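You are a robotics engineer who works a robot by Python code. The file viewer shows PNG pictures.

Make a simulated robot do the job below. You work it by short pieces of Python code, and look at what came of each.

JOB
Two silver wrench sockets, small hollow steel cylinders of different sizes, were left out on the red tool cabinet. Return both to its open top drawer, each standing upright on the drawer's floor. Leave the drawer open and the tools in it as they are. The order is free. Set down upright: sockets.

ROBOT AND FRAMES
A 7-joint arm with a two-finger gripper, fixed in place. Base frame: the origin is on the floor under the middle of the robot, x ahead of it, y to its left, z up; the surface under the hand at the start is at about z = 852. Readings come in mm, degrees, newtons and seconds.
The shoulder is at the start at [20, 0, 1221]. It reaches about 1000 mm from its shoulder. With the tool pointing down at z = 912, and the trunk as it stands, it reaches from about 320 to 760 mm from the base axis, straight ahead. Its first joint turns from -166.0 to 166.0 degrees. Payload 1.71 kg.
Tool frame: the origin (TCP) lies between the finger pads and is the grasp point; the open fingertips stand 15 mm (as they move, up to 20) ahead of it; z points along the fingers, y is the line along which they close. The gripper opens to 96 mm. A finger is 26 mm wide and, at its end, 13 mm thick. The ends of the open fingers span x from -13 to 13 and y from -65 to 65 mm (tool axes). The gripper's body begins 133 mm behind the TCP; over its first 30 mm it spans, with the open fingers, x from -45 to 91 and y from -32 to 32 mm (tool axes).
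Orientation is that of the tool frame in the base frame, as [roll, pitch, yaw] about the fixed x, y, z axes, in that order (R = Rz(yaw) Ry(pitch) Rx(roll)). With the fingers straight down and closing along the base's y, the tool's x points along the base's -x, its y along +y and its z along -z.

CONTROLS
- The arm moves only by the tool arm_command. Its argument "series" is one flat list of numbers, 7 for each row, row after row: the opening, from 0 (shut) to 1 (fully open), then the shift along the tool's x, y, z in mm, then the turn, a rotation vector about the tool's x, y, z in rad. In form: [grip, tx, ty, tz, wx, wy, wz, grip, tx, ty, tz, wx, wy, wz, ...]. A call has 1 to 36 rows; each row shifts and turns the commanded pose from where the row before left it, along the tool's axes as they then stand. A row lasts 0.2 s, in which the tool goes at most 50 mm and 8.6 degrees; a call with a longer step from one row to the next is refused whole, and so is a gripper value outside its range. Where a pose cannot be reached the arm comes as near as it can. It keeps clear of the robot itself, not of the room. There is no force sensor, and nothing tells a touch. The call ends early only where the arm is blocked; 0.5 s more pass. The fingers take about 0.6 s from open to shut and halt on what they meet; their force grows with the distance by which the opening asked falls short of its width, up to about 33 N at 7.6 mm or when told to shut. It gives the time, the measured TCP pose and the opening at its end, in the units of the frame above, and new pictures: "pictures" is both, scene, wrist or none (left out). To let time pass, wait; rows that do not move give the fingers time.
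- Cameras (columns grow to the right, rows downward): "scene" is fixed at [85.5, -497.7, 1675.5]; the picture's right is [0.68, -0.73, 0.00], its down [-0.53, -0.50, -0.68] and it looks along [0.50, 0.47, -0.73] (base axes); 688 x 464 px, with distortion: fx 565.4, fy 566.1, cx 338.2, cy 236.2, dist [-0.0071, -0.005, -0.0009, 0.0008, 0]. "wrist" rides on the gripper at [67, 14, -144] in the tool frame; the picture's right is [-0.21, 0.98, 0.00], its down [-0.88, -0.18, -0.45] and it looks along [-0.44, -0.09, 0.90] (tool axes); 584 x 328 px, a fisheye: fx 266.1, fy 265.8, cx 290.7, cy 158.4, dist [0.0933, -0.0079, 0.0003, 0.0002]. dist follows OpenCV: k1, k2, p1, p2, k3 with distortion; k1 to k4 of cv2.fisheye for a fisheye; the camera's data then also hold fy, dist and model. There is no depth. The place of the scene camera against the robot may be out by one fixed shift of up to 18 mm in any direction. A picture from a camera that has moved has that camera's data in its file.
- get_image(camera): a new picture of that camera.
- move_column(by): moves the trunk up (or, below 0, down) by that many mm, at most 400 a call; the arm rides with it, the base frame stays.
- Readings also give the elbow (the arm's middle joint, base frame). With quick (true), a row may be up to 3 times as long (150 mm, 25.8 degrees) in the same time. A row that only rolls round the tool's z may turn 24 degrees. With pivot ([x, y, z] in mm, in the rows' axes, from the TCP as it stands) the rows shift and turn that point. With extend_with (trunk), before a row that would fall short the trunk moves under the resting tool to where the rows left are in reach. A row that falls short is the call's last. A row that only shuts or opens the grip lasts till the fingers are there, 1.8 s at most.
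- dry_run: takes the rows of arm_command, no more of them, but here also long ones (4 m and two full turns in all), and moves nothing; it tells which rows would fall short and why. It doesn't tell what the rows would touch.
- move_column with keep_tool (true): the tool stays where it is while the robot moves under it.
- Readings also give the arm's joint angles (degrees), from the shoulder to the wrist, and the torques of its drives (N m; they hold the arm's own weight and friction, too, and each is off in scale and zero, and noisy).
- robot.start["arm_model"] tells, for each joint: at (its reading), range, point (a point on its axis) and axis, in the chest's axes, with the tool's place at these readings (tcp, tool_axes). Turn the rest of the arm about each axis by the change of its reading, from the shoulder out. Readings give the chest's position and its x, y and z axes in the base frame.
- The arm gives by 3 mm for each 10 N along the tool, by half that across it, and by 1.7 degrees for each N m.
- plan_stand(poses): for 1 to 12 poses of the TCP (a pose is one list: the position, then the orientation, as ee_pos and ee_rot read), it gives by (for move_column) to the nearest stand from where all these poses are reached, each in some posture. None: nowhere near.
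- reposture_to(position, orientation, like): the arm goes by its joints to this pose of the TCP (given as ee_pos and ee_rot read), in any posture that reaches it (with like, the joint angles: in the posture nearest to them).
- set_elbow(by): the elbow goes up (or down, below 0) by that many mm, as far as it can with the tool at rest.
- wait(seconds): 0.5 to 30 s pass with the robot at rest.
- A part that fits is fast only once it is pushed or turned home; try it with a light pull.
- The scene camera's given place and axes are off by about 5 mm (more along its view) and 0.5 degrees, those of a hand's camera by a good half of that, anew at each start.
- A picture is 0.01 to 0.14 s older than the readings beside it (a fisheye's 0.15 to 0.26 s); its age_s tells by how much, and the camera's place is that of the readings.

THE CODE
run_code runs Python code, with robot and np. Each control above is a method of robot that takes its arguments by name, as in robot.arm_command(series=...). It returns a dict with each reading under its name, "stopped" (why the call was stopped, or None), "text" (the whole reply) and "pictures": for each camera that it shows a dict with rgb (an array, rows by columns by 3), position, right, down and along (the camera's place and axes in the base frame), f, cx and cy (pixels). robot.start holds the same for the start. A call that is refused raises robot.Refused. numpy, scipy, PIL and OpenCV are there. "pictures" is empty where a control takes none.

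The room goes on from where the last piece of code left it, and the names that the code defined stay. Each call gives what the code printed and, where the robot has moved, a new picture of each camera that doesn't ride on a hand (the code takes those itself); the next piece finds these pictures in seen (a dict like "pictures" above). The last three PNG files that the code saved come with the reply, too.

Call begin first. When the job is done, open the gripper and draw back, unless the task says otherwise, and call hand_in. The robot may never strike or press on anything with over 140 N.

Request:
begin()

```text
The code runs in /workdir/runs/start0.
clock: 0.0
ee_pos: [478.2, -17.5, 1254.8]
ee_rot: [180.0, -0.1, -180.0]
grip_width: 96.0
joint angles: [-2.6, 9.7, -5.4, 102.4, 1.1, 67.1, -3.2]
joint torques: [-0.79, -13.67, -0.25, -7.59, 0.0, -0.01, 0.06]
elbow: [125.0, 3.1, 1614.8]
trunk travel left (down, up): [-300.0, 86.0]
chest position: [19.1, -0.2, 1220.3]
chest axes: [[0.9999, 0.0, -0.0166], [0.0, 1.0, 0.0], [0.0166, 0.0, 0.9999]]
at 0 s; pictures: scene
```

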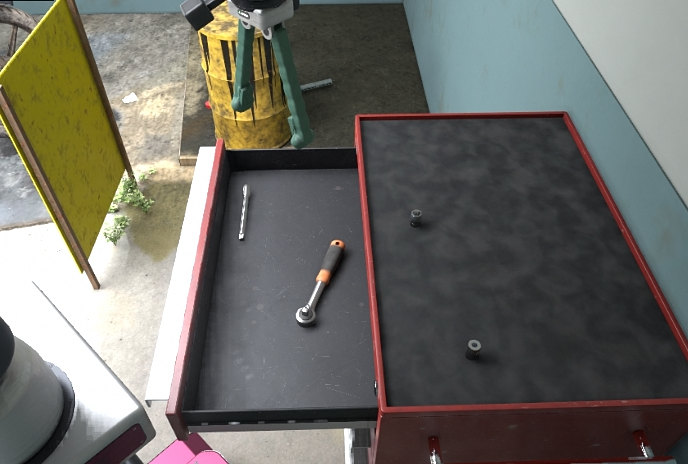

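```python
import numpy as np, cv2
from PIL import Image
print({k:(v if k!='pictures' else None) for k,v in robot.start.items()})
def save(p,name,scale=2,crop=None):
    im=p['rgb'] if isinstance(p,dict) else p
    if crop: im=im[crop[1]:crop[3],crop[0]:crop[2]]
    im=cv2.resize(im,None,fx=scale,fy=scale,interpolation=cv2.INTER_CUBIC)
    Image.fromarray(im).save(name)
r=robot.get_image(camera='wrist'); w0=r['pictures']['wrist']
print({k:v for k,v in w0.items() if k!='rgb'})
r=robot.get_image(camera='scene'); s0=r['pictures']['scene']
print({k:v for k,v in s0.items() if k!='rgb'})
save(w0,'w.png',2); save(s0,'s.png',2)
```

```text
{'stopped': None, 'text': 'clock: 0.0\nee_pos: [478.2, -17.5, 1254.8]\nee_rot: [180.0, -0.1, -180.0]\ngrip_width: 96.0\njoint angles: [-2.6, 9.7, -5.4, 102.4, 1.1, 67.1, -3.2]\njoint torques: [-0.79, -13.67, -0.25, -7.59, 0.0, -0.01, 0.06]\nelbow: [125.0, 3.1, 1614.8]\ntrunk travel left (down, up): [-300.0, 86.0]\nchest position: [19.1, -0.2, 1220.3]\nchest axes: [[0.9999, 0.0, -0.0166], [0.0, 1.0, 0.0], [0.0166, 0.0, 0.9999]]', 'clock': 0.0, 'ee_pos': [478.2, -17.5, 1254.8], 'ee_rot': [180.0, -0.1, -180.0], 'grip_width': 96.0, 'joint angles': [-2.6, 9.7, -5.4, 102.4, 1.1, 67.1, -3.2], 'joint torques': [-0.79, -13.67, -0.25, -7.59, 0.0, -0.01, 0.06], 'elbow': [125.0, 3.1, 1614.8], 'trunk travel left (down, up)': [-300.0, 86.0], 'chest position': [19.1, -0.2, 1220.3], 'chest axes': [[0.9999, 0.0, -0.0166], [0.0, 1.0, 0.0], [0.0166, 0.0, 0.9999]], 'pictures': None, 'arm_model': {'at': [-2.56, 9.69, -5.44, 102.41, 1.06, 67.07, -3.22], 'range': [[-164.0, 164.0], [-84.0, 118.0], [-147.0, 147.0], [2.0, 147.0], [-164.0, 164.0], [-115.0, 115.0], [-172.0, 172.0]], 'point': [[2.5, 0.0, -168.9], [-0.3, 0.0, 0.5], [18.1, 0.9, 119.8], [98.9, 1.0, 392.5], [213.4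, -4.6, 389.6], [427.1, -16.4, 306.9], [429.3, -16.4, 237.0]], 'axis': [[0.0166, 0.0, -0.9999], [-0.0447, 0.999, -0.0007], [0.1518, 0.0075, 0.9884], [0.0491, 0.9987, -0.0151], [0.9315, -0.0513, -0.3601], [0.0558, 0.9984, 0.0022], [0.0319, 0.0004, -0.9995]], 'slides': [False, False, False, False, False, False, False], 'tcp': [435.3, -16.3, 50.1], 'tool_axes': [[-0.9995, -0.0004, -0.0319], [-0.0004, 1.0, 0.0004], [0.0319, 0.0004, -0.9995]]}}
{'position': array([ 409.6,   -1.7, 1398.4]), 'right': array([ 0.2045,  0.9788, -0.    ]), 'down': array([ 0.8773, -0.1833,  0.4436]), 'along': array([ 0.4342, -0.0908, -0.8962]), 'f': 266.1, 'cx': 290.7, 'cy': 158.4, 'fy': 265.8, 'dist': array([ 0.0933, -0.0079,  0.0003,  0.0002]), 'model': 'fisheye', 'age_s': 0.2}
{'position': array([  85.5, -497.7, 1675.5]), 'right': array([ 0.6825, -0.7309,  0.    ]), 'down': array([-0.5336, -0.4983, -0.6833]), 'along': array([ 0.4994,  0.4664, -0.7301]), 'f': 565.4, 'cx': 338.2, 'cy': 236.2, 'fy': 566.1, 'dist': array([-0.0071, -0.005 , -0.0009,  0.0008,  0.    ]), 'model': 'radial', 'age_s': 0.108}
at 0 s; pictures: w.png, s.png
```

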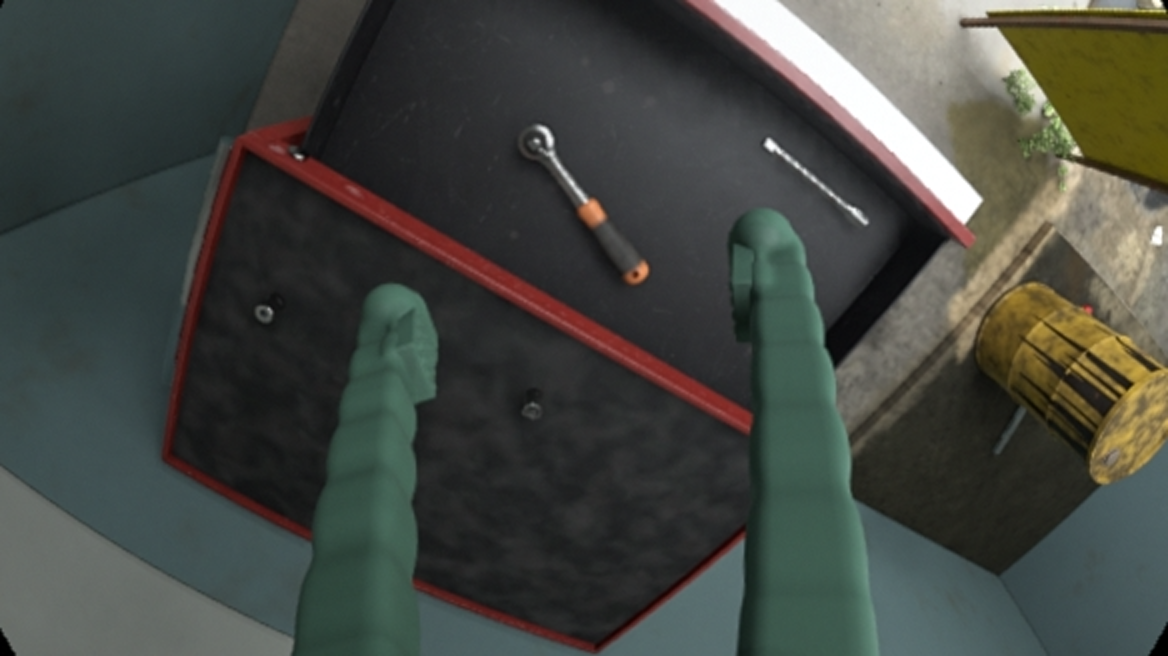

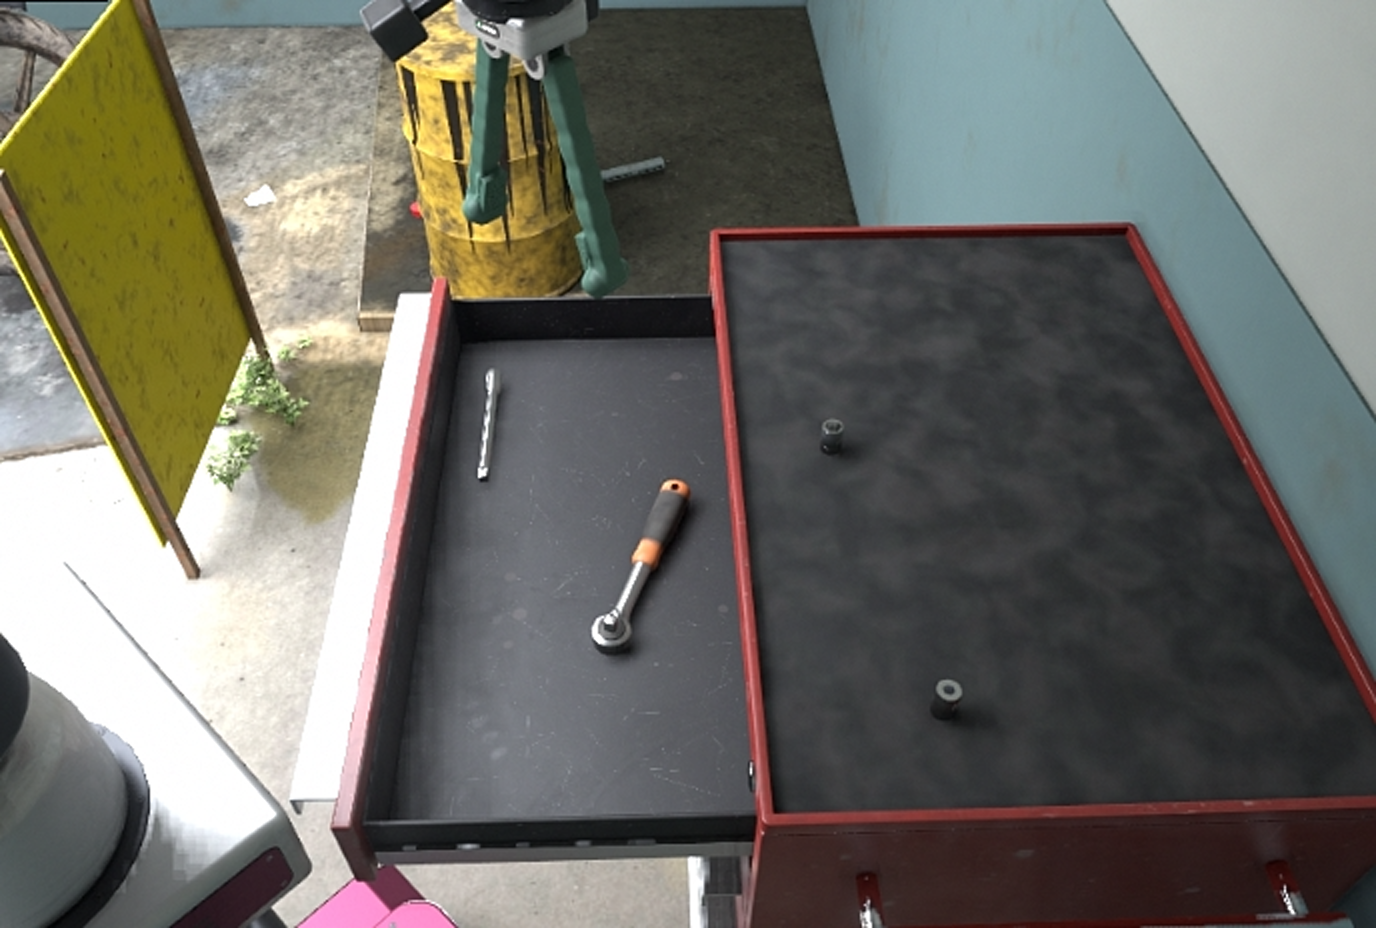

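```python
from scipy.spatial.transform import Rotation as Rot
def K(p): return np.array([[p['f'],0,p['cx']],[0,p['fy'],p['cy']],[0,0,1.]])
def Rc(p):
    M=np.stack([p['right'],p['down'],p['along']],1); U,_,Vt=np.linalg.svd(M); return U@Vt
def ray(p,u,v):
    pt=np.array([[[u,v]]],float)
    if p['model']=='fisheye': n=cv2.fisheye.undistortPoints(pt,K(p),np.array(p['dist'],float))[0,0]
    else: n=cv2.undistortPoints(pt,K(p),np.array(p['dist'],float))[0,0]
    d=Rc(p)@np.array([n[0],n[1],1.]); return np.array(p['position'],float),d/np.linalg.norm(d)
def proj(p,X):
    X=np.atleast_2d(np.array(X,float)); c=(X-p['position'])@Rc(p)
    if p['model']=='fisheye': uv,_=cv2.fisheye.projectPoints(c[None],np.zeros(3),np.zeros(3),K(p),np.array(p['dist'],float))
    else: uv,_=cv2.projectPoints(c,np.zeros(3),np.zeros(3),K(p),np.array(p['dist'],float))
    return uv.reshape(-1,2)
def onz(p,u,v,z):
    o,d=ray(p,u,v); return o+d*(z-o[2])/d[2]
def tri(obs):
    A=np.zeros((3,3));b=np.zeros(3);rs=[]
    for p,u,v in obs:
        o,d=ray(p,u,v); M=np.eye(3)-np.outer(d,d); A+=M;b+=M@o; rs.append((o,M))
    X=np.linalg.solve(A,b); return X,[round(float(np.linalg.norm(M@(X-o))),1) for o,M in rs]
h=lambda u:(u-0.5)/2
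np.set_printoptions(precision=1,suppress=True)
pts={'A top':((833,426),(532,410)),'B top':((949,690),(264,314)),'ratchet head':((610,622),(535,143)),'ratchet hole':((675,486),(637,274)),
'ext end':((483,474),(769,144)),'ext end2':((492,371),(865,222)),'corner near-front':((765,817),(241,141)),'corner far back':((1131,226),(596,651)),'drawer front far':((440,280),(972,240))}
for k,(a,b) in pts.items(): print(k,tri([(s0,h(a[0]),h(a[1])),(w0,h(b[0]),h(b[1]))]))
save(s0,'a.png',8,(390,190,450,250)); save(s0,'b.png',8,(445,320,505,380))
```

```text
A top (array([ 701.5, -112.5,  975.9]), [1.7, 1.7])
B top (array([ 543.7, -340.6,  978.4]), [3.4, 3.4])
ratchet head (array([469.4, -60.9, 867.7]), [1.1, 1.1])
ratchet hole (array([631.2,  13.6, 858.3]), [0.7, 0.7])
ext end (array([520. , 176.4, 842.8]), [0.7, 0.7])
ext end2 (array([623.9, 282.9, 848.5]), [0.7, 0.7])
corner near-front (array([ 385.8, -303. ,  962.1]), [3.7, 3.7])
corner far back (array([1200. , -145.2,  951.9]), [3.6, 3.6])
drawer front far (array([646.3, 390.8, 903.2]), [2.7, 2.7])
at 0 s; pictures: a.png, b.png
```

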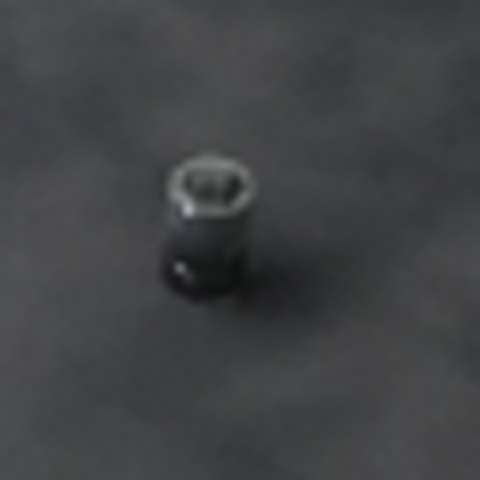

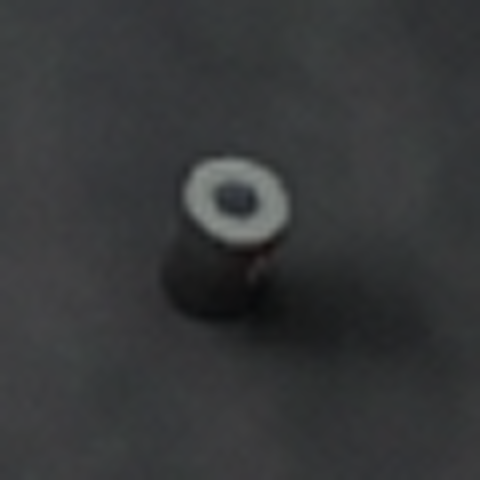

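```python
state={'r':robot.start,'g':1.0}
def pose(r=None):
    r=r or state['r']; return np.array(r['ee_pos'],float),Rot.from_euler('xyz',r['ee_rot'],degrees=True)
def down(yaw=0):  # yaw about base z from the start orientation
    return Rot.from_euler('z',yaw,degrees=True)*Rot.from_matrix(np.diag([-1.,1,-1]))
def rows_to(P,R,g,step=30,astep=6,start=None):
    p0,R0=start or pose(); P=np.array(P,float)
    rv=(R0.inv()*R).as_rotvec()
    n=int(max(1,np.ceil(np.linalg.norm(P-p0)/step),np.ceil(np.degrees(np.linalg.norm(rv))/astep)))
    out=[];Rk=R0
    for i in range(n):
        out+= [g]+list(Rk.inv().apply((P-p0)/n))+list(rv/n); Rk=Rk*Rot.from_rotvec(rv/n)
    return [float(x) for x in out]
def show(r):
    print('t',r['clock'],'pos',r['ee_pos'],'rot',r['ee_rot'],'w',r['grip_width'],'stop',r['stopped'],'q',r['joint angles'],'tq',r['joint torques'],'elbow',r['elbow'])
def go(P,R=None,g=None,step=30,astep=6,pics='none',quiet=False):
    if g is None: g=state['g']
    if R is None: R=state.get('R',pose()[1])
    rows=rows_to(P,R,g,step,astep)
    assert len(rows)<=36*7,len(rows)/7
    r=robot.arm_command(series=rows,pictures=pics); state.update(r=r,g=g,R=R)
    if not quiet or r['stopped']: show(r)
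    return r
def snap(cam='wrist'):
    return robot.get_image(camera=cam)['pictures'][cam]
print(robot.dry_run(series=rows_to([700,-112,1080],down(0),1.0))['text'])
r=go([700,-112,1080],down(0))
robot.wait(seconds=0.5)
wA1=snap(); save(wA1,'w.png',2)
print(proj(wA1,[701.5,-112.5,976]))
```

```text
every row is in reach
t 3.1 pos [697.4, -110.5, 1080.7] rot [180.0, -0.1, -180.0] w 96.0 stop None q [7.2, 51.4, -5.0, 61.1, 4.4, 66.9, -12.0] tq [-0.84, -27.64, -0.46, -7.12, 0.03, -0.04, 0.05] elbow [355.5, -47.1, 1442.8]
[[289.8 112.3]]
at 4 s; pictures: scene, w.png
```

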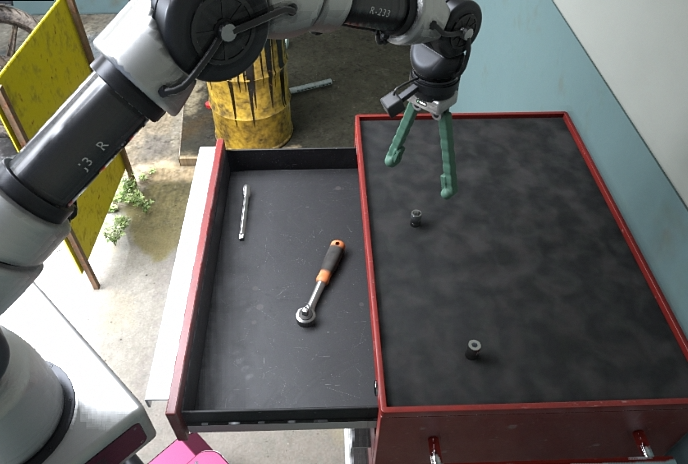

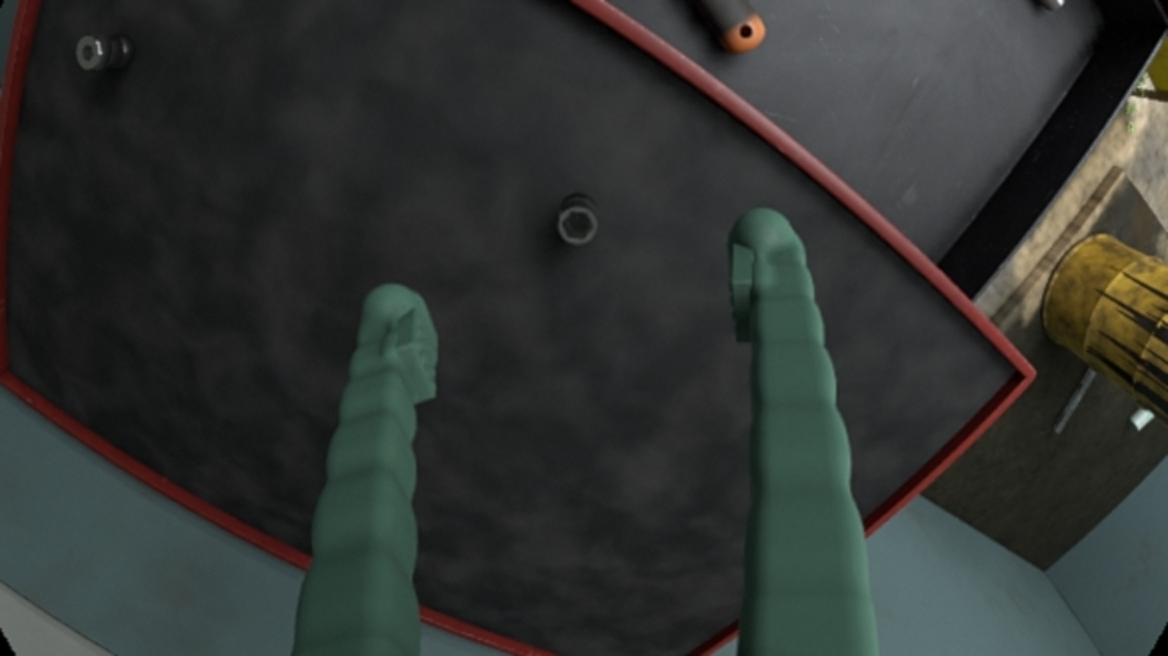

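```python
views={'A1':wA1}
for name,P in [('A2',[690,-190,1040]),('A3',[620,-112,1040]),('B1',[545,-340,1040]),('B2',[470,-300,1040]),('B3',[600,-270,1040])]:
    r=go(P,down(0)); robot.wait(seconds=0.5); views[name]=snap()
def crop(p,X,half=30,scale=8):
    u,v=proj(p,X)[0]; u0=int(round(u))-half; v0=int(round(v))-half
    M=np.array([[scale,0,-u0*scale+(scale-1)/2],[0,scale,-v0*scale+(scale-1)/2]],float)
    im=cv2.warpAffine(p['rgb'],M,(2*half*scale,2*half*scale),flags=cv2.INTER_CUBIC)
    return im,(u0,v0)
def gam(im,g=0.6): return (255*(im/255.)**g).astype(np.uint8)
A0=np.array([701.5,-112.5,976]);B0=np.array([543.7,-340.6,978])
for nm,X,names in [('a.png',A0,['A1','A2','A3']),('b.png',B0,['B1','B2','B3'])]:
    ims=[]
    for n in names:
        im,o=crop(views[n],X); ims.append(gam(im)); print(n,o,proj(views[n],X))
    Image.fromarray(np.hstack(ims)).save(nm)
save(views['B1'],'w.png')
```

```text
t 4.8 pos [689.7, -189.7, 1039.4] rot [179.9, -0.2, -179.9] w 96.0 stop None q [14.3, 55.9, -4.5, 59.1, 4.5, 64.4, -18.7] tq [-1.22, -29.25, -0.62, -8.38, -0.1, -0.06, 0.06] elbow [364.2, -91.3, 1414.6]
t 7.3 pos [620.5, -113.2, 1039.8] rot [-179.9, 0.0, -180.0] w 96.0 stop None q [8.0, 43.1, -4.6, 85.9, 4.3, 50.2, -14.1] tq [-0.66, -24.75, -0.19, -7.14, 0.09, 0.12, 0.03] elbow [319.0, -47.9, 1485.5]
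t 9.9 pos [544.7, -340.5, 1040.3] rot [179.9, 0.0, -180.0] w 96.0 stop None q [31.9, 45.4, -3.6, 81.4, 4.0, 52.6, -36.9] tq [-0.19, -25.97, -1.34, -6.79, -0.08, -0.01, 0.08] elbow [283.5, -171.4, 1474.6]
t 11.5 pos [471.5, -298.8, 1038.5] rot [-179.8, 0.2, 180.0] w 96.0 stop None q [32.4, 35.5, -3.5, 102.1, 3.8, 41.5, -38.1] tq [-0.31, -21.21, -0.74, -6.07, -0.03, 0.06, 0.08] elbow [241.0, -144.4, 1523.2]
t 13.4 pos [599.4, -269.0, 1040.8] rot [-179.9, -0.2, 180.0] w 96.0 stop None q [23.5, 46.8, -3.7, 77.9, 3.6, 54.8, -28.1] tq [0.0, -26.06, 0.24, -7.01, 0.12, 0.08, 0.09] elbow [312.8, -128.8, 1467.3]
A1 (260, 82) [[289.8 112.3]]
A2 (355, 86) [[384.6 115.7]]
A3 (279, 170) [[308.6 200.2]]
B1 (259, 90) [[289. 120.]]
B2 (234, 174) [[263.6 203.7]]
B3 (158, 46) [[188.4  75.9]]
at 14 s; pictures: scene, a.png, b.png, w.png
```

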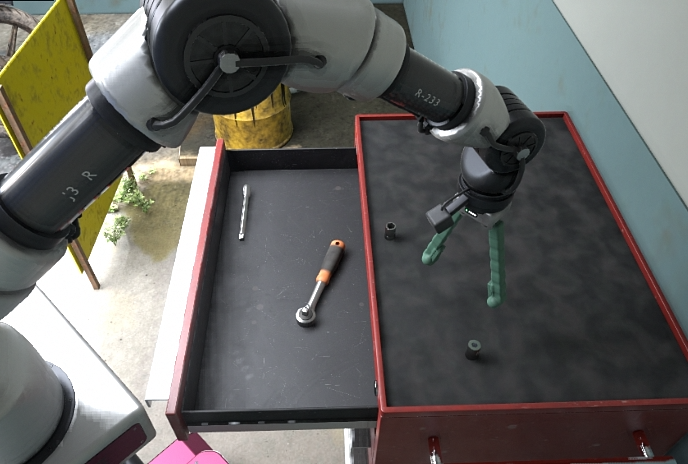

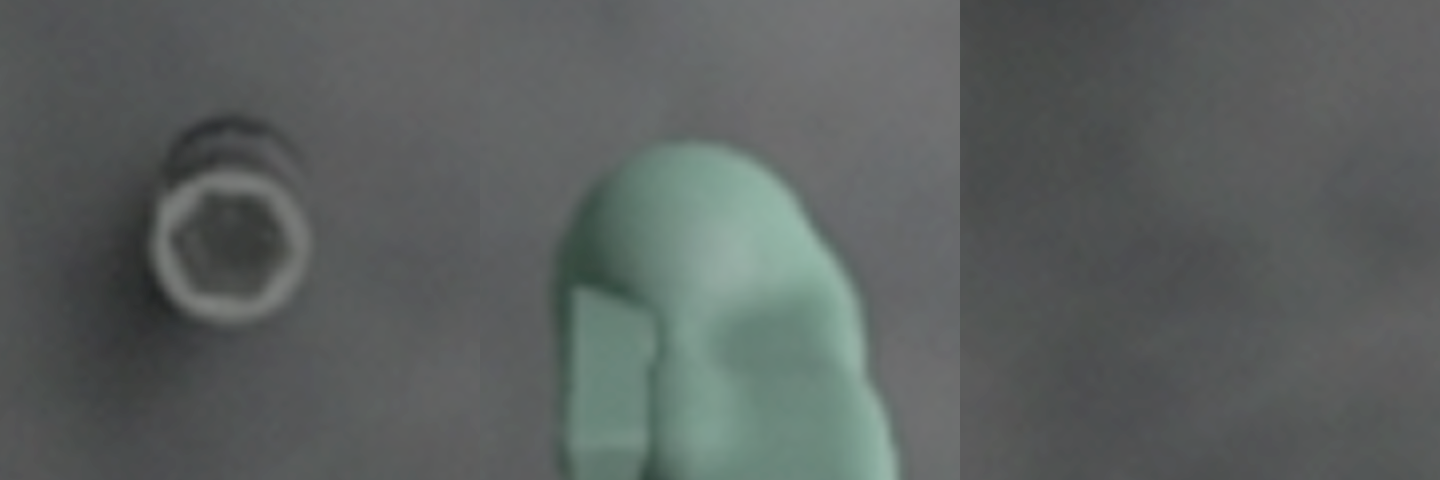

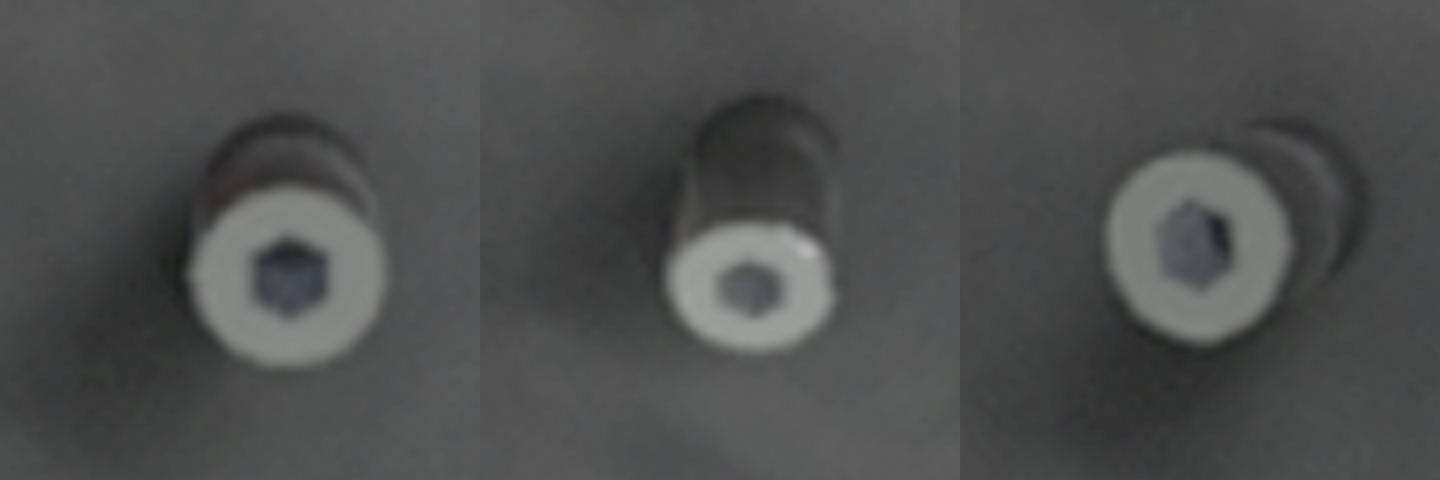

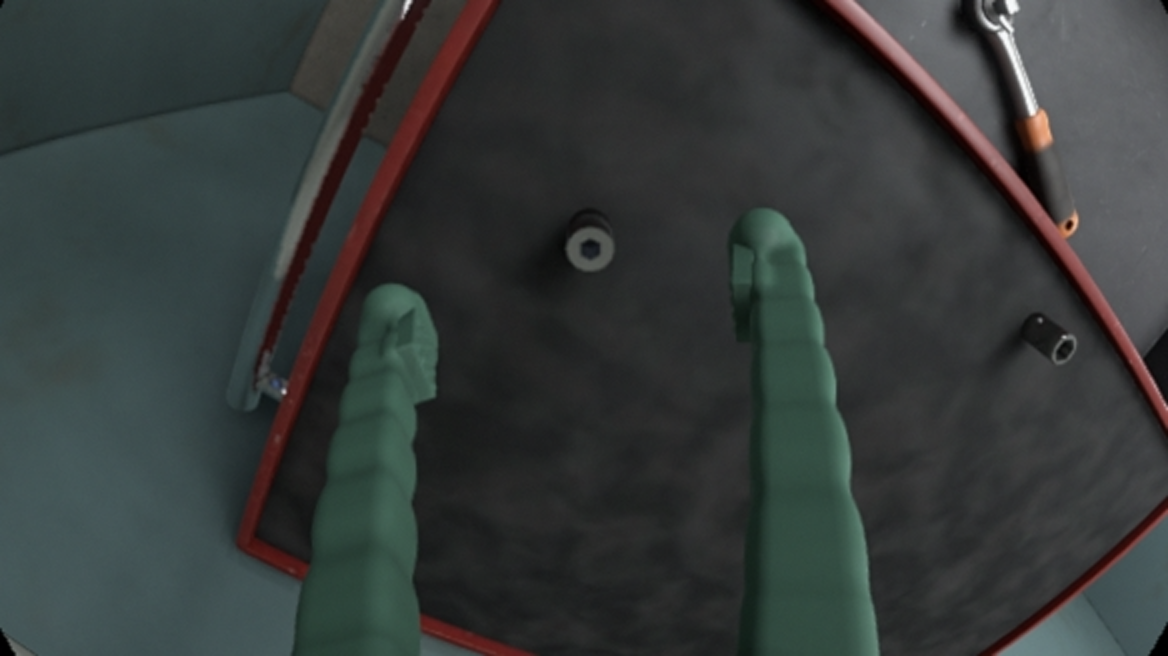

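```python
save(views['A2'],'a.png');save(views['A3'],'b.png');save(views['B3'],'w.png')
for n,v in views.items(): print(n,v['position'],v['age_s'])
ob=lambda n,o,x,y:(views[n],o[0]+(x-3.5)/8,o[1]+(y-3.5)/8)
obsB=[ob('B1',(259,90),290,276),ob('B2',(234,174),751-480,287),ob('B3',(158,46),1198-960,246)]
print(tri(obsB))
print(tri(obsB+[(w0,h(264),h(314))]))
```

```text
A1 [ 630.8  -96.7 1224.8] 0.206
A2 [ 624.1 -176.3 1183.9] 0.213
A3 [ 553.9  -98.6 1183.7] 0.194
B1 [ 478.6 -325.1 1182.4] 0.2
B2 [ 403.2 -284.8 1182.2] 0.208
B3 [ 532.  -254.5 1185.1] 0.219
(array([ 543.3, -336.1,  989.7]), [0.7, 0.7, 0.6])
(array([ 544. , -336.3,  987.9]), [0.7, 0.2, 1.3, 0.9])
at 14 s; pictures: a.png, b.png, w.png
```

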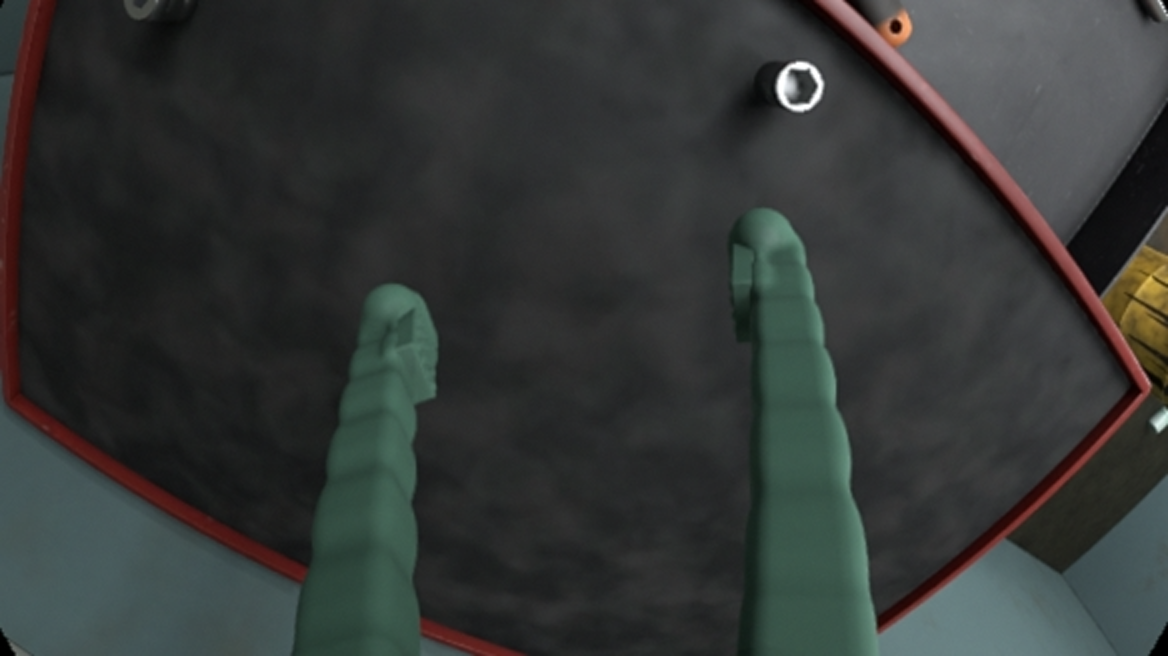

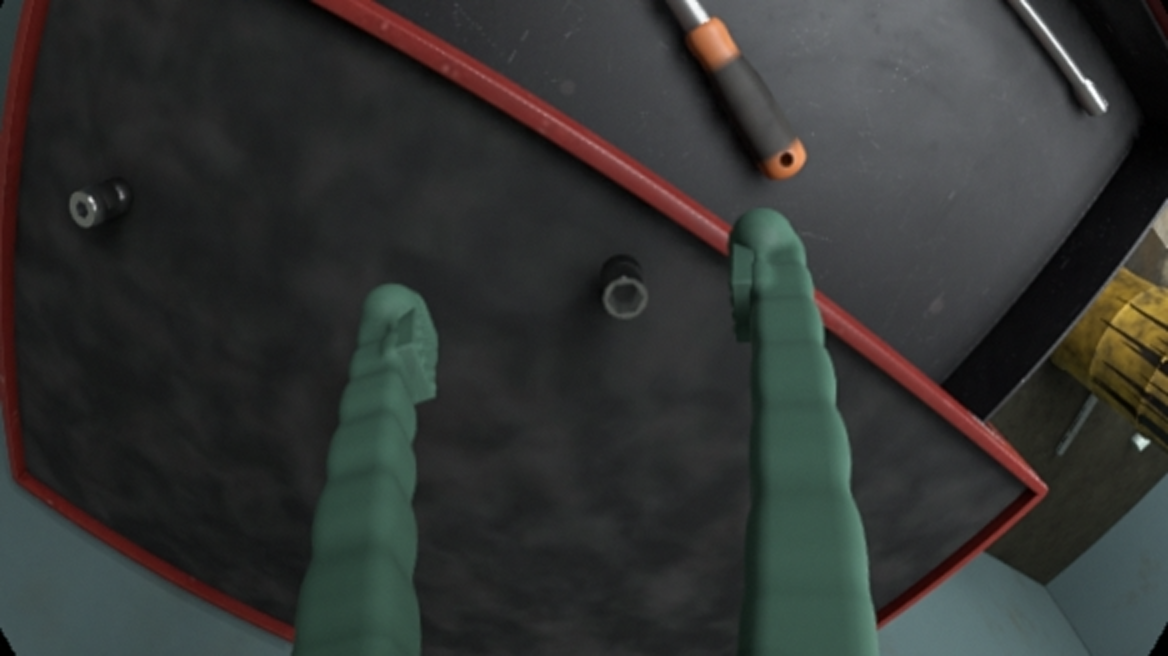

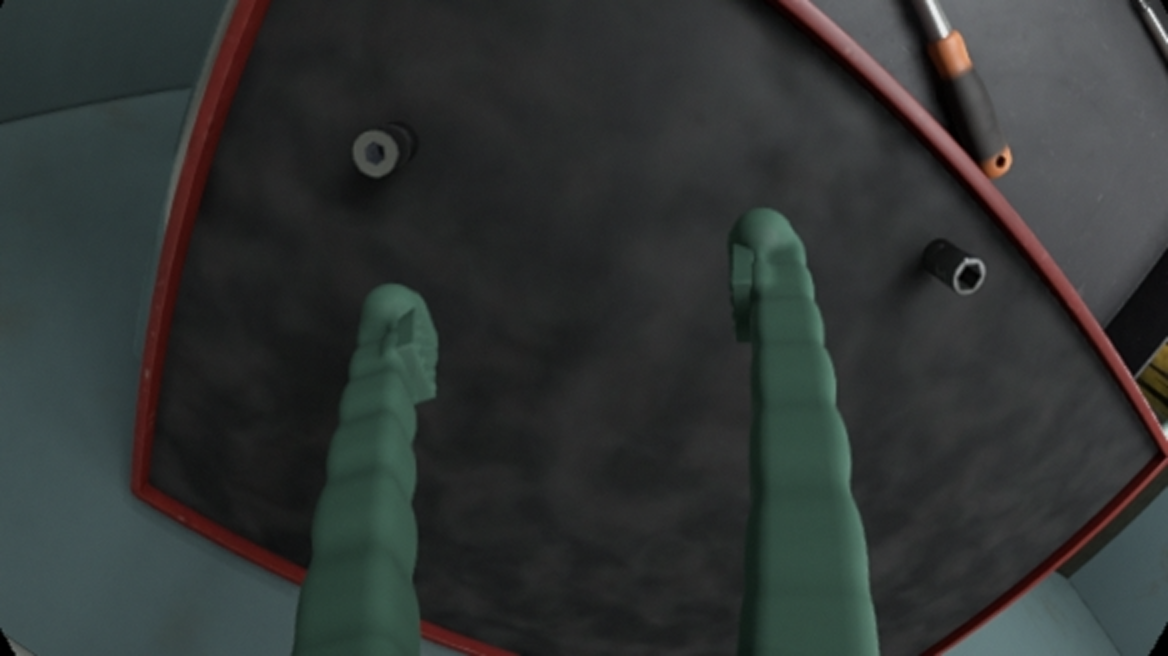

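```python
A1,res=tri([(views['A2'],h(800),h(86)),(views['A3'],h(625),h(297)),(views['B1'],h(1064),h(348)),(views['B3'],h(968),h(275))]); print(A1,res)
def cyl_overlay(p,c,ztop,zbot,rad,half=30,scale=8):
    im,(u0,v0)=crop(p,[c[0],c[1],(ztop+zbot)/2],half,scale); im=gam(im).copy()
    t=np.linspace(0,2*np.pi,25)
    for z,col in((ztop,(255,0,0)),(zbot,(0,255,0))):
        uv=proj(p,np.stack([c[0]+rad*np.cos(t),c[1]+rad*np.sin(t),z+0*t],1))
        for u,v in uv: cv2.circle(im,(int((u-u0)*scale+(scale-1)/2),int((v-v0)*scale+(scale-1)/2)),1,col,-1)
    return im
B1=np.array([543.5,-336.1,989])
Image.fromarray(np.hstack([cyl_overlay(views[n],A1,A1[2],952,9,22,8) for n in['A2','A3','B1','B3']])).save('a.png')
Image.fromarray(np.hstack([cyl_overlay(views[n],B1,B1[2],952,9.5,22,8) for n in['A3','B1','B2','B3']])).save('b.png')
print('hole',tri([(views['A2'],h(896),h(26)),(views['A3'],h(787),h(159)),(views['B3'],h(1001),h(162)),(views['A1'],h(746),h(32)),(w0,h(637),h(274))]))
print('corner',tri([(views['A2'],h(1147),h(390)),(views['A3'],h(1043),h(488)),(views['A1'],h(1032),h(374))]))
```

```text
[642.3 -99.7 989.3] [0.4, 0.4, 0.3, 0.8]
hole (array([625.4,  11.3, 874.3]), [0.5, 0.9, 0.9, 1.5, 1.6])
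corner (array([863.6, 178. , 968. ]), [1.9, 1.4, 0.5])
at 14 s; pictures: a.png, b.png
```

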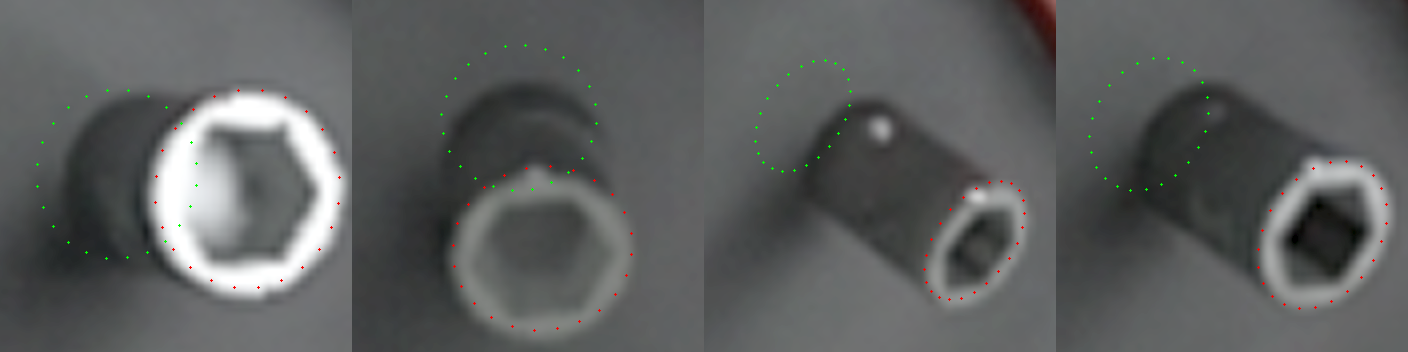

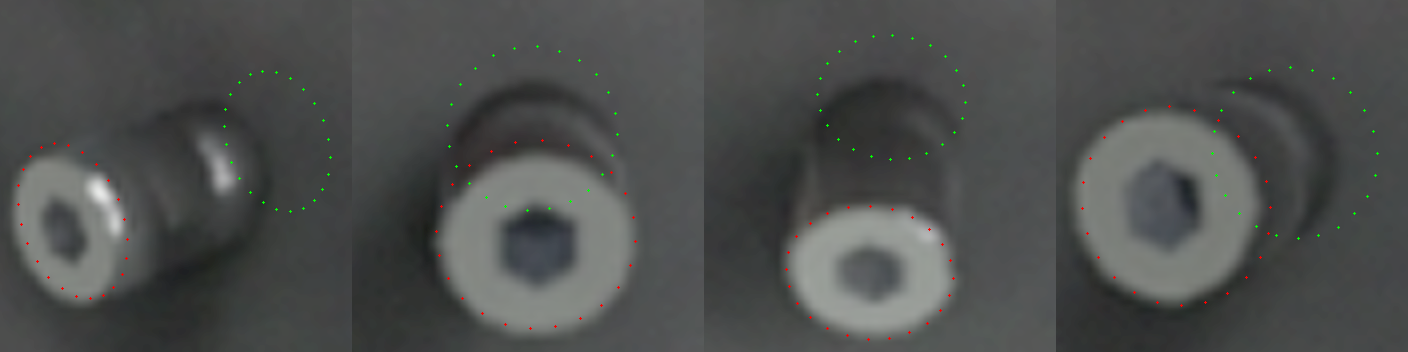

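```python
tp={}
def view(name,P,R,g=None):
    r=go(P,R,g,quiet=True); r=robot.wait(seconds=0.5); state['r']=r
    views[name]=snap(); tp[name]=pose(r); print(name,r['ee_pos'],r['ee_rot'],r['grip_width'],r['joint angles'])
def tilt(yaw,ax,deg): return Rot.from_euler(ax,deg,degrees=True)*down(yaw)
plan=[('C1',[575,-230,1070],down(0)),('C2',[575,-230,1070],down(60)),('C3',[575,-230,1070],down(-70)),('C4',[575,-230,1070],down(-130)),
('C5',[575,-230,1070],tilt(-60,'y',20)),('C6',[575,-230,1070],tilt(0,'y',-25)),('C7',[575,-230,1070],tilt(0,'x',20)),('C8',[575,-230,1070],tilt(0,'x',-20))]
p=pose()
for n,P,R in plan:
    print(n,robot.dry_run(series=rows_to(P,R,1.0,start=p))['text'] if n=='C1' else '',robot.plan_stand(poses=[list(map(float,P))+[float(x) for x in R.as_euler('xyz',degrees=True)]])['text'])
```

```text
C1 every row is in reach by: 0.0
C2  by: 0.0
C3  by: 0.0
C4  by: 0.0
C5  by: 0.0
C6  by: 0.0
C7  by: 0.0
C8  by: 0.0
at 14 s; pictures: scene
```

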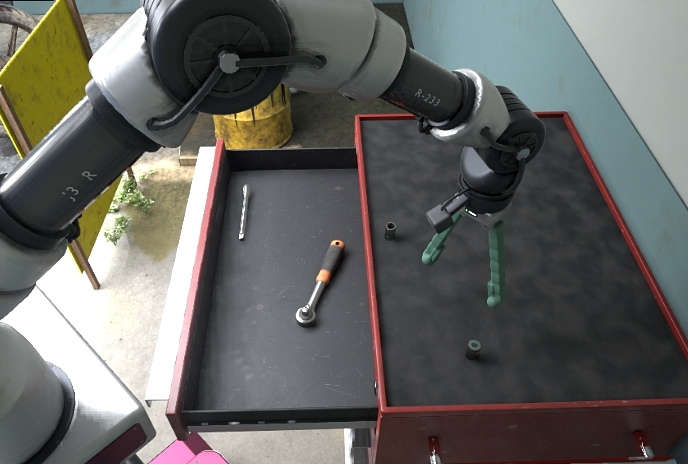

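```python
for n,P,R in plan:
    t=robot.dry_run(series=rows_to(P,R,1.0))['text']
    if 'every row' not in t: print(n,t); continue
    view(n,P,R)
names=[n for n,_,_ in plan if n in views]
ims=[views[n]['rgb'] for n in names]
while len(ims)%2: ims.append(ims[0]*0)
Image.fromarray(np.vstack([np.hstack(ims[i:i+2]) for i in range(0,len(ims),2)])).save('w.png')
```

```text
C1 [575.3, -230.1, 1070.3] [179.6, 0.3, -180.0] 96.0 [21.3, 39.6, -3.5, 87.0, 3.7, 52.6, -26.2]
C2 [573.6, -231.5, 1070.1] [179.9, -0.1, -120.3] 96.0 [30.7, 40.1, 11.3, 86.9, -8.8, 53.1, -76.5]
C3 [575.9, -229.8, 1069.6] [-179.9, 0.2, 110.4] 96.0 [9.0, 41.4, -22.4, 87.0, 18.4, 54.1, 32.7]
C4 [573.5, -229.6, 1069.4] [-180.0, 0.0, 49.7] 96.0 [0.8, 44.5, -36.4, 87.1, 30.1, 57.5, 84.6]
C5 [576.4, -230.5, 1070.4] [-162.8, -10.1, 118.5] 96.0 [10.0, 54.1, -21.8, 63.4, 9.7, 82.4, 31.2]
C6 [574.5, -228.8, 1071.1] [-179.4, 25.2, -179.8] 96.0 [40.3, 31.4, 15.9, 110.2, 12.5, 16.4, -39.9]
C7 [574.4, -230.6, 1068.9] [160.0, 0.1, -180.0] 96.0 [37.5, 46.6, 11.6, 76.8, 10.3, 66.6, -34.0]
C8 [577.1, -230.1, 1070.8] [-160.2, -0.2, -179.9] 96.0 [7.3, 38.0, -11.3, 93.9, -17.3, 43.6, -3.8]
at 38 s; pictures: scene, w.png
```

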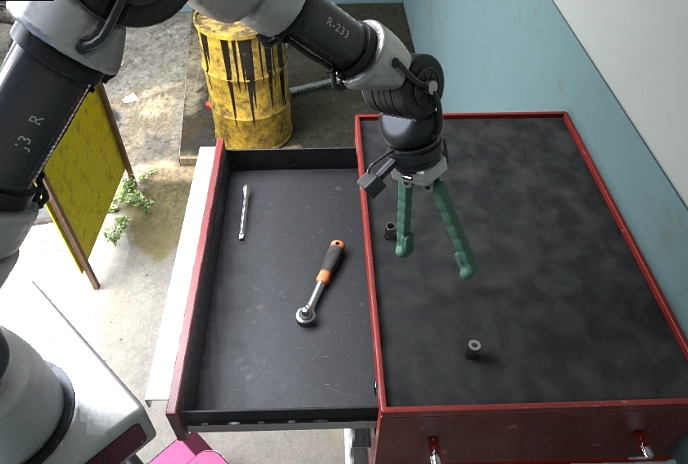

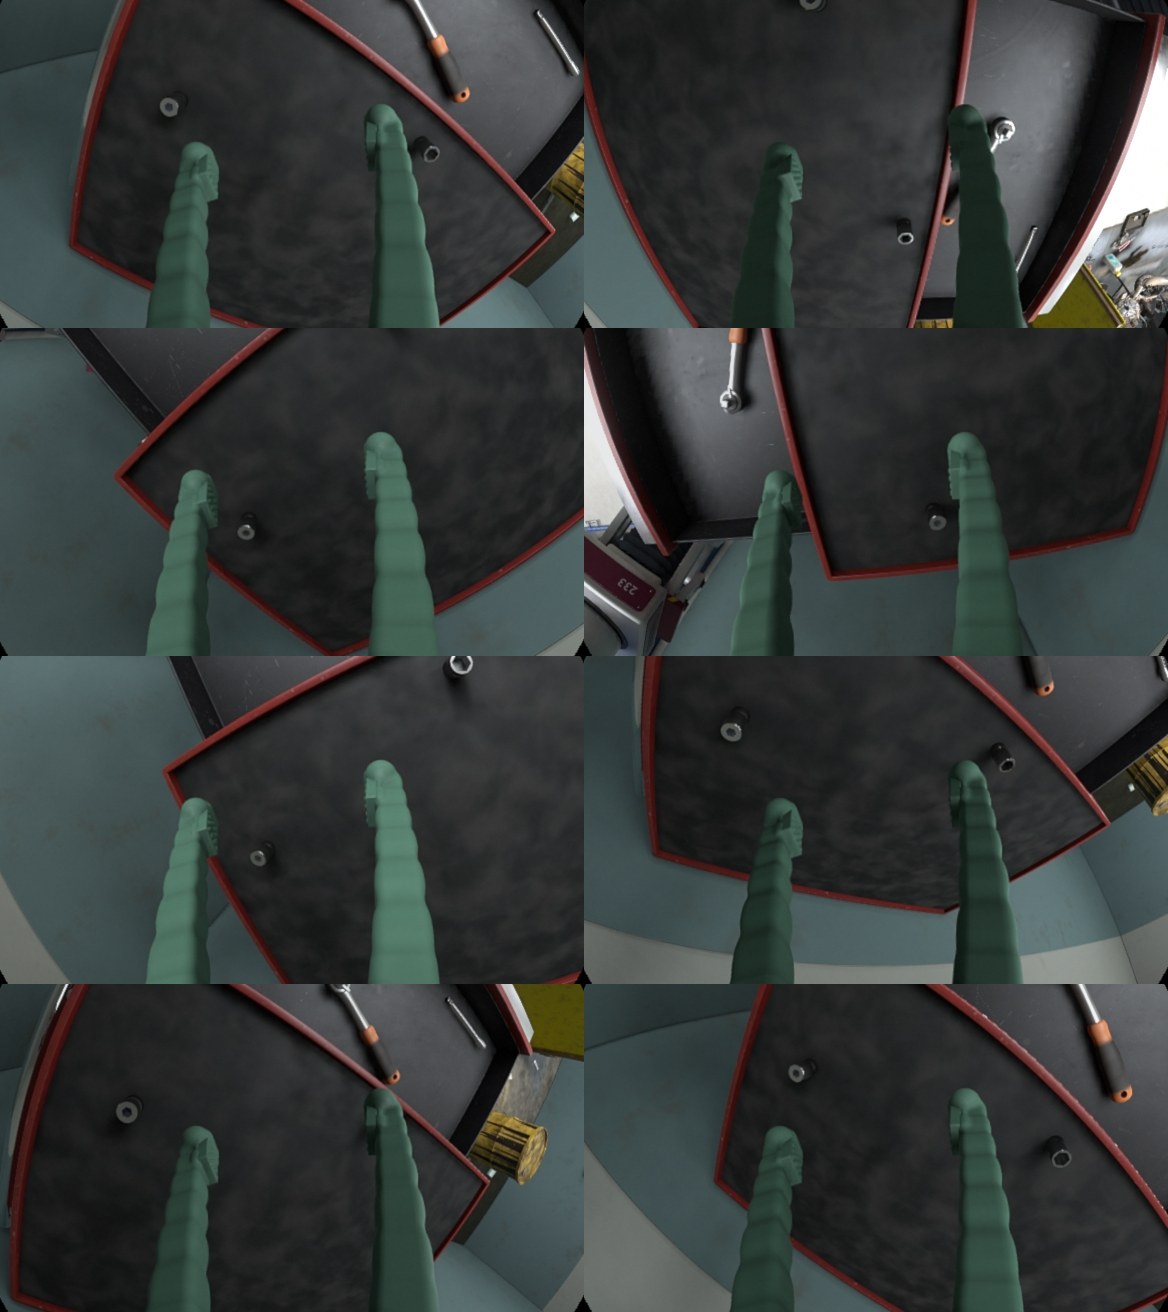

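```python
view('D0',[500,-80,1060],down(0))
view('D1',[420,-20,1020],down(0))
view('D2',[520,90,1000],down(0))
view('D3',[440,60,1000],down(0))
view('G20',[440,60,1000],down(0),20/96); robot.wait(seconds=0.5); views['G20']=snap(); sG20=snap('scene')
view('G0',[440,60,1000],down(0),0); robot.wait(seconds=0.5); views['G0']=snap(); sG0=snap('scene')
ims=[gam(views[n]['rgb'],0.7) for n in ['D0','D1','D2','D3','G20','G0']]
Image.fromarray(np.vstack([np.hstack(ims[i:i+2]) for i in range(0,len(ims),2)])).save('w.png')
Image.fromarray(np.hstack([crop(views[n],tp[n][0],60,5)[0] for n in ['G20','G0']])).save('a.png')
Image.fromarray(np.hstack([crop(s,tp['G0'][0]+[0,0,40],60,5)[0] for s in [sG20,sG0]])).save('b.png')
```

```text
D0 [498.0, -80.5, 1061.1] [-179.8, 0.0, -179.8] 96.0 [11.4, 27.3, 2.0, 113.1, -1.6, 38.7, -8.6]
D1 [419.5, -20.0, 1017.4] [179.8, 0.2, 179.6] 96.0 [4.6, 24.4, 1.8, 130.6, -1.4, 23.9, -1.4]
D2 [520.2, 91.3, 1000.8] [179.9, 0.1, -179.8] 96.0 [-10.1, 35.9, 0.8, 110.0, -1.0, 33.2, 11.4]
D3 [439.6, 57.9, 1000.4] [179.9, 0.1, -179.8] 96.0 [-7.6, 28.7, 0.9, 126.6, -1.2, 23.7, 9.3]
G20 [441.7, 61.5, 1001.4] [-179.9, -0.4, 179.8] 20.1 [-8.3, 29.1, 0.6, 126.0, -1.1, 24.5, 10.1]
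G0 [440.2, 59.6, 996.8] [-180.0, 0.2, -179.9] 0.1 [-8.2, 29.0, 0.6, 126.7, -1.4, 23.2, 9.7]
at 49 s; pictures: scene, w.png, a.png, b.png
```

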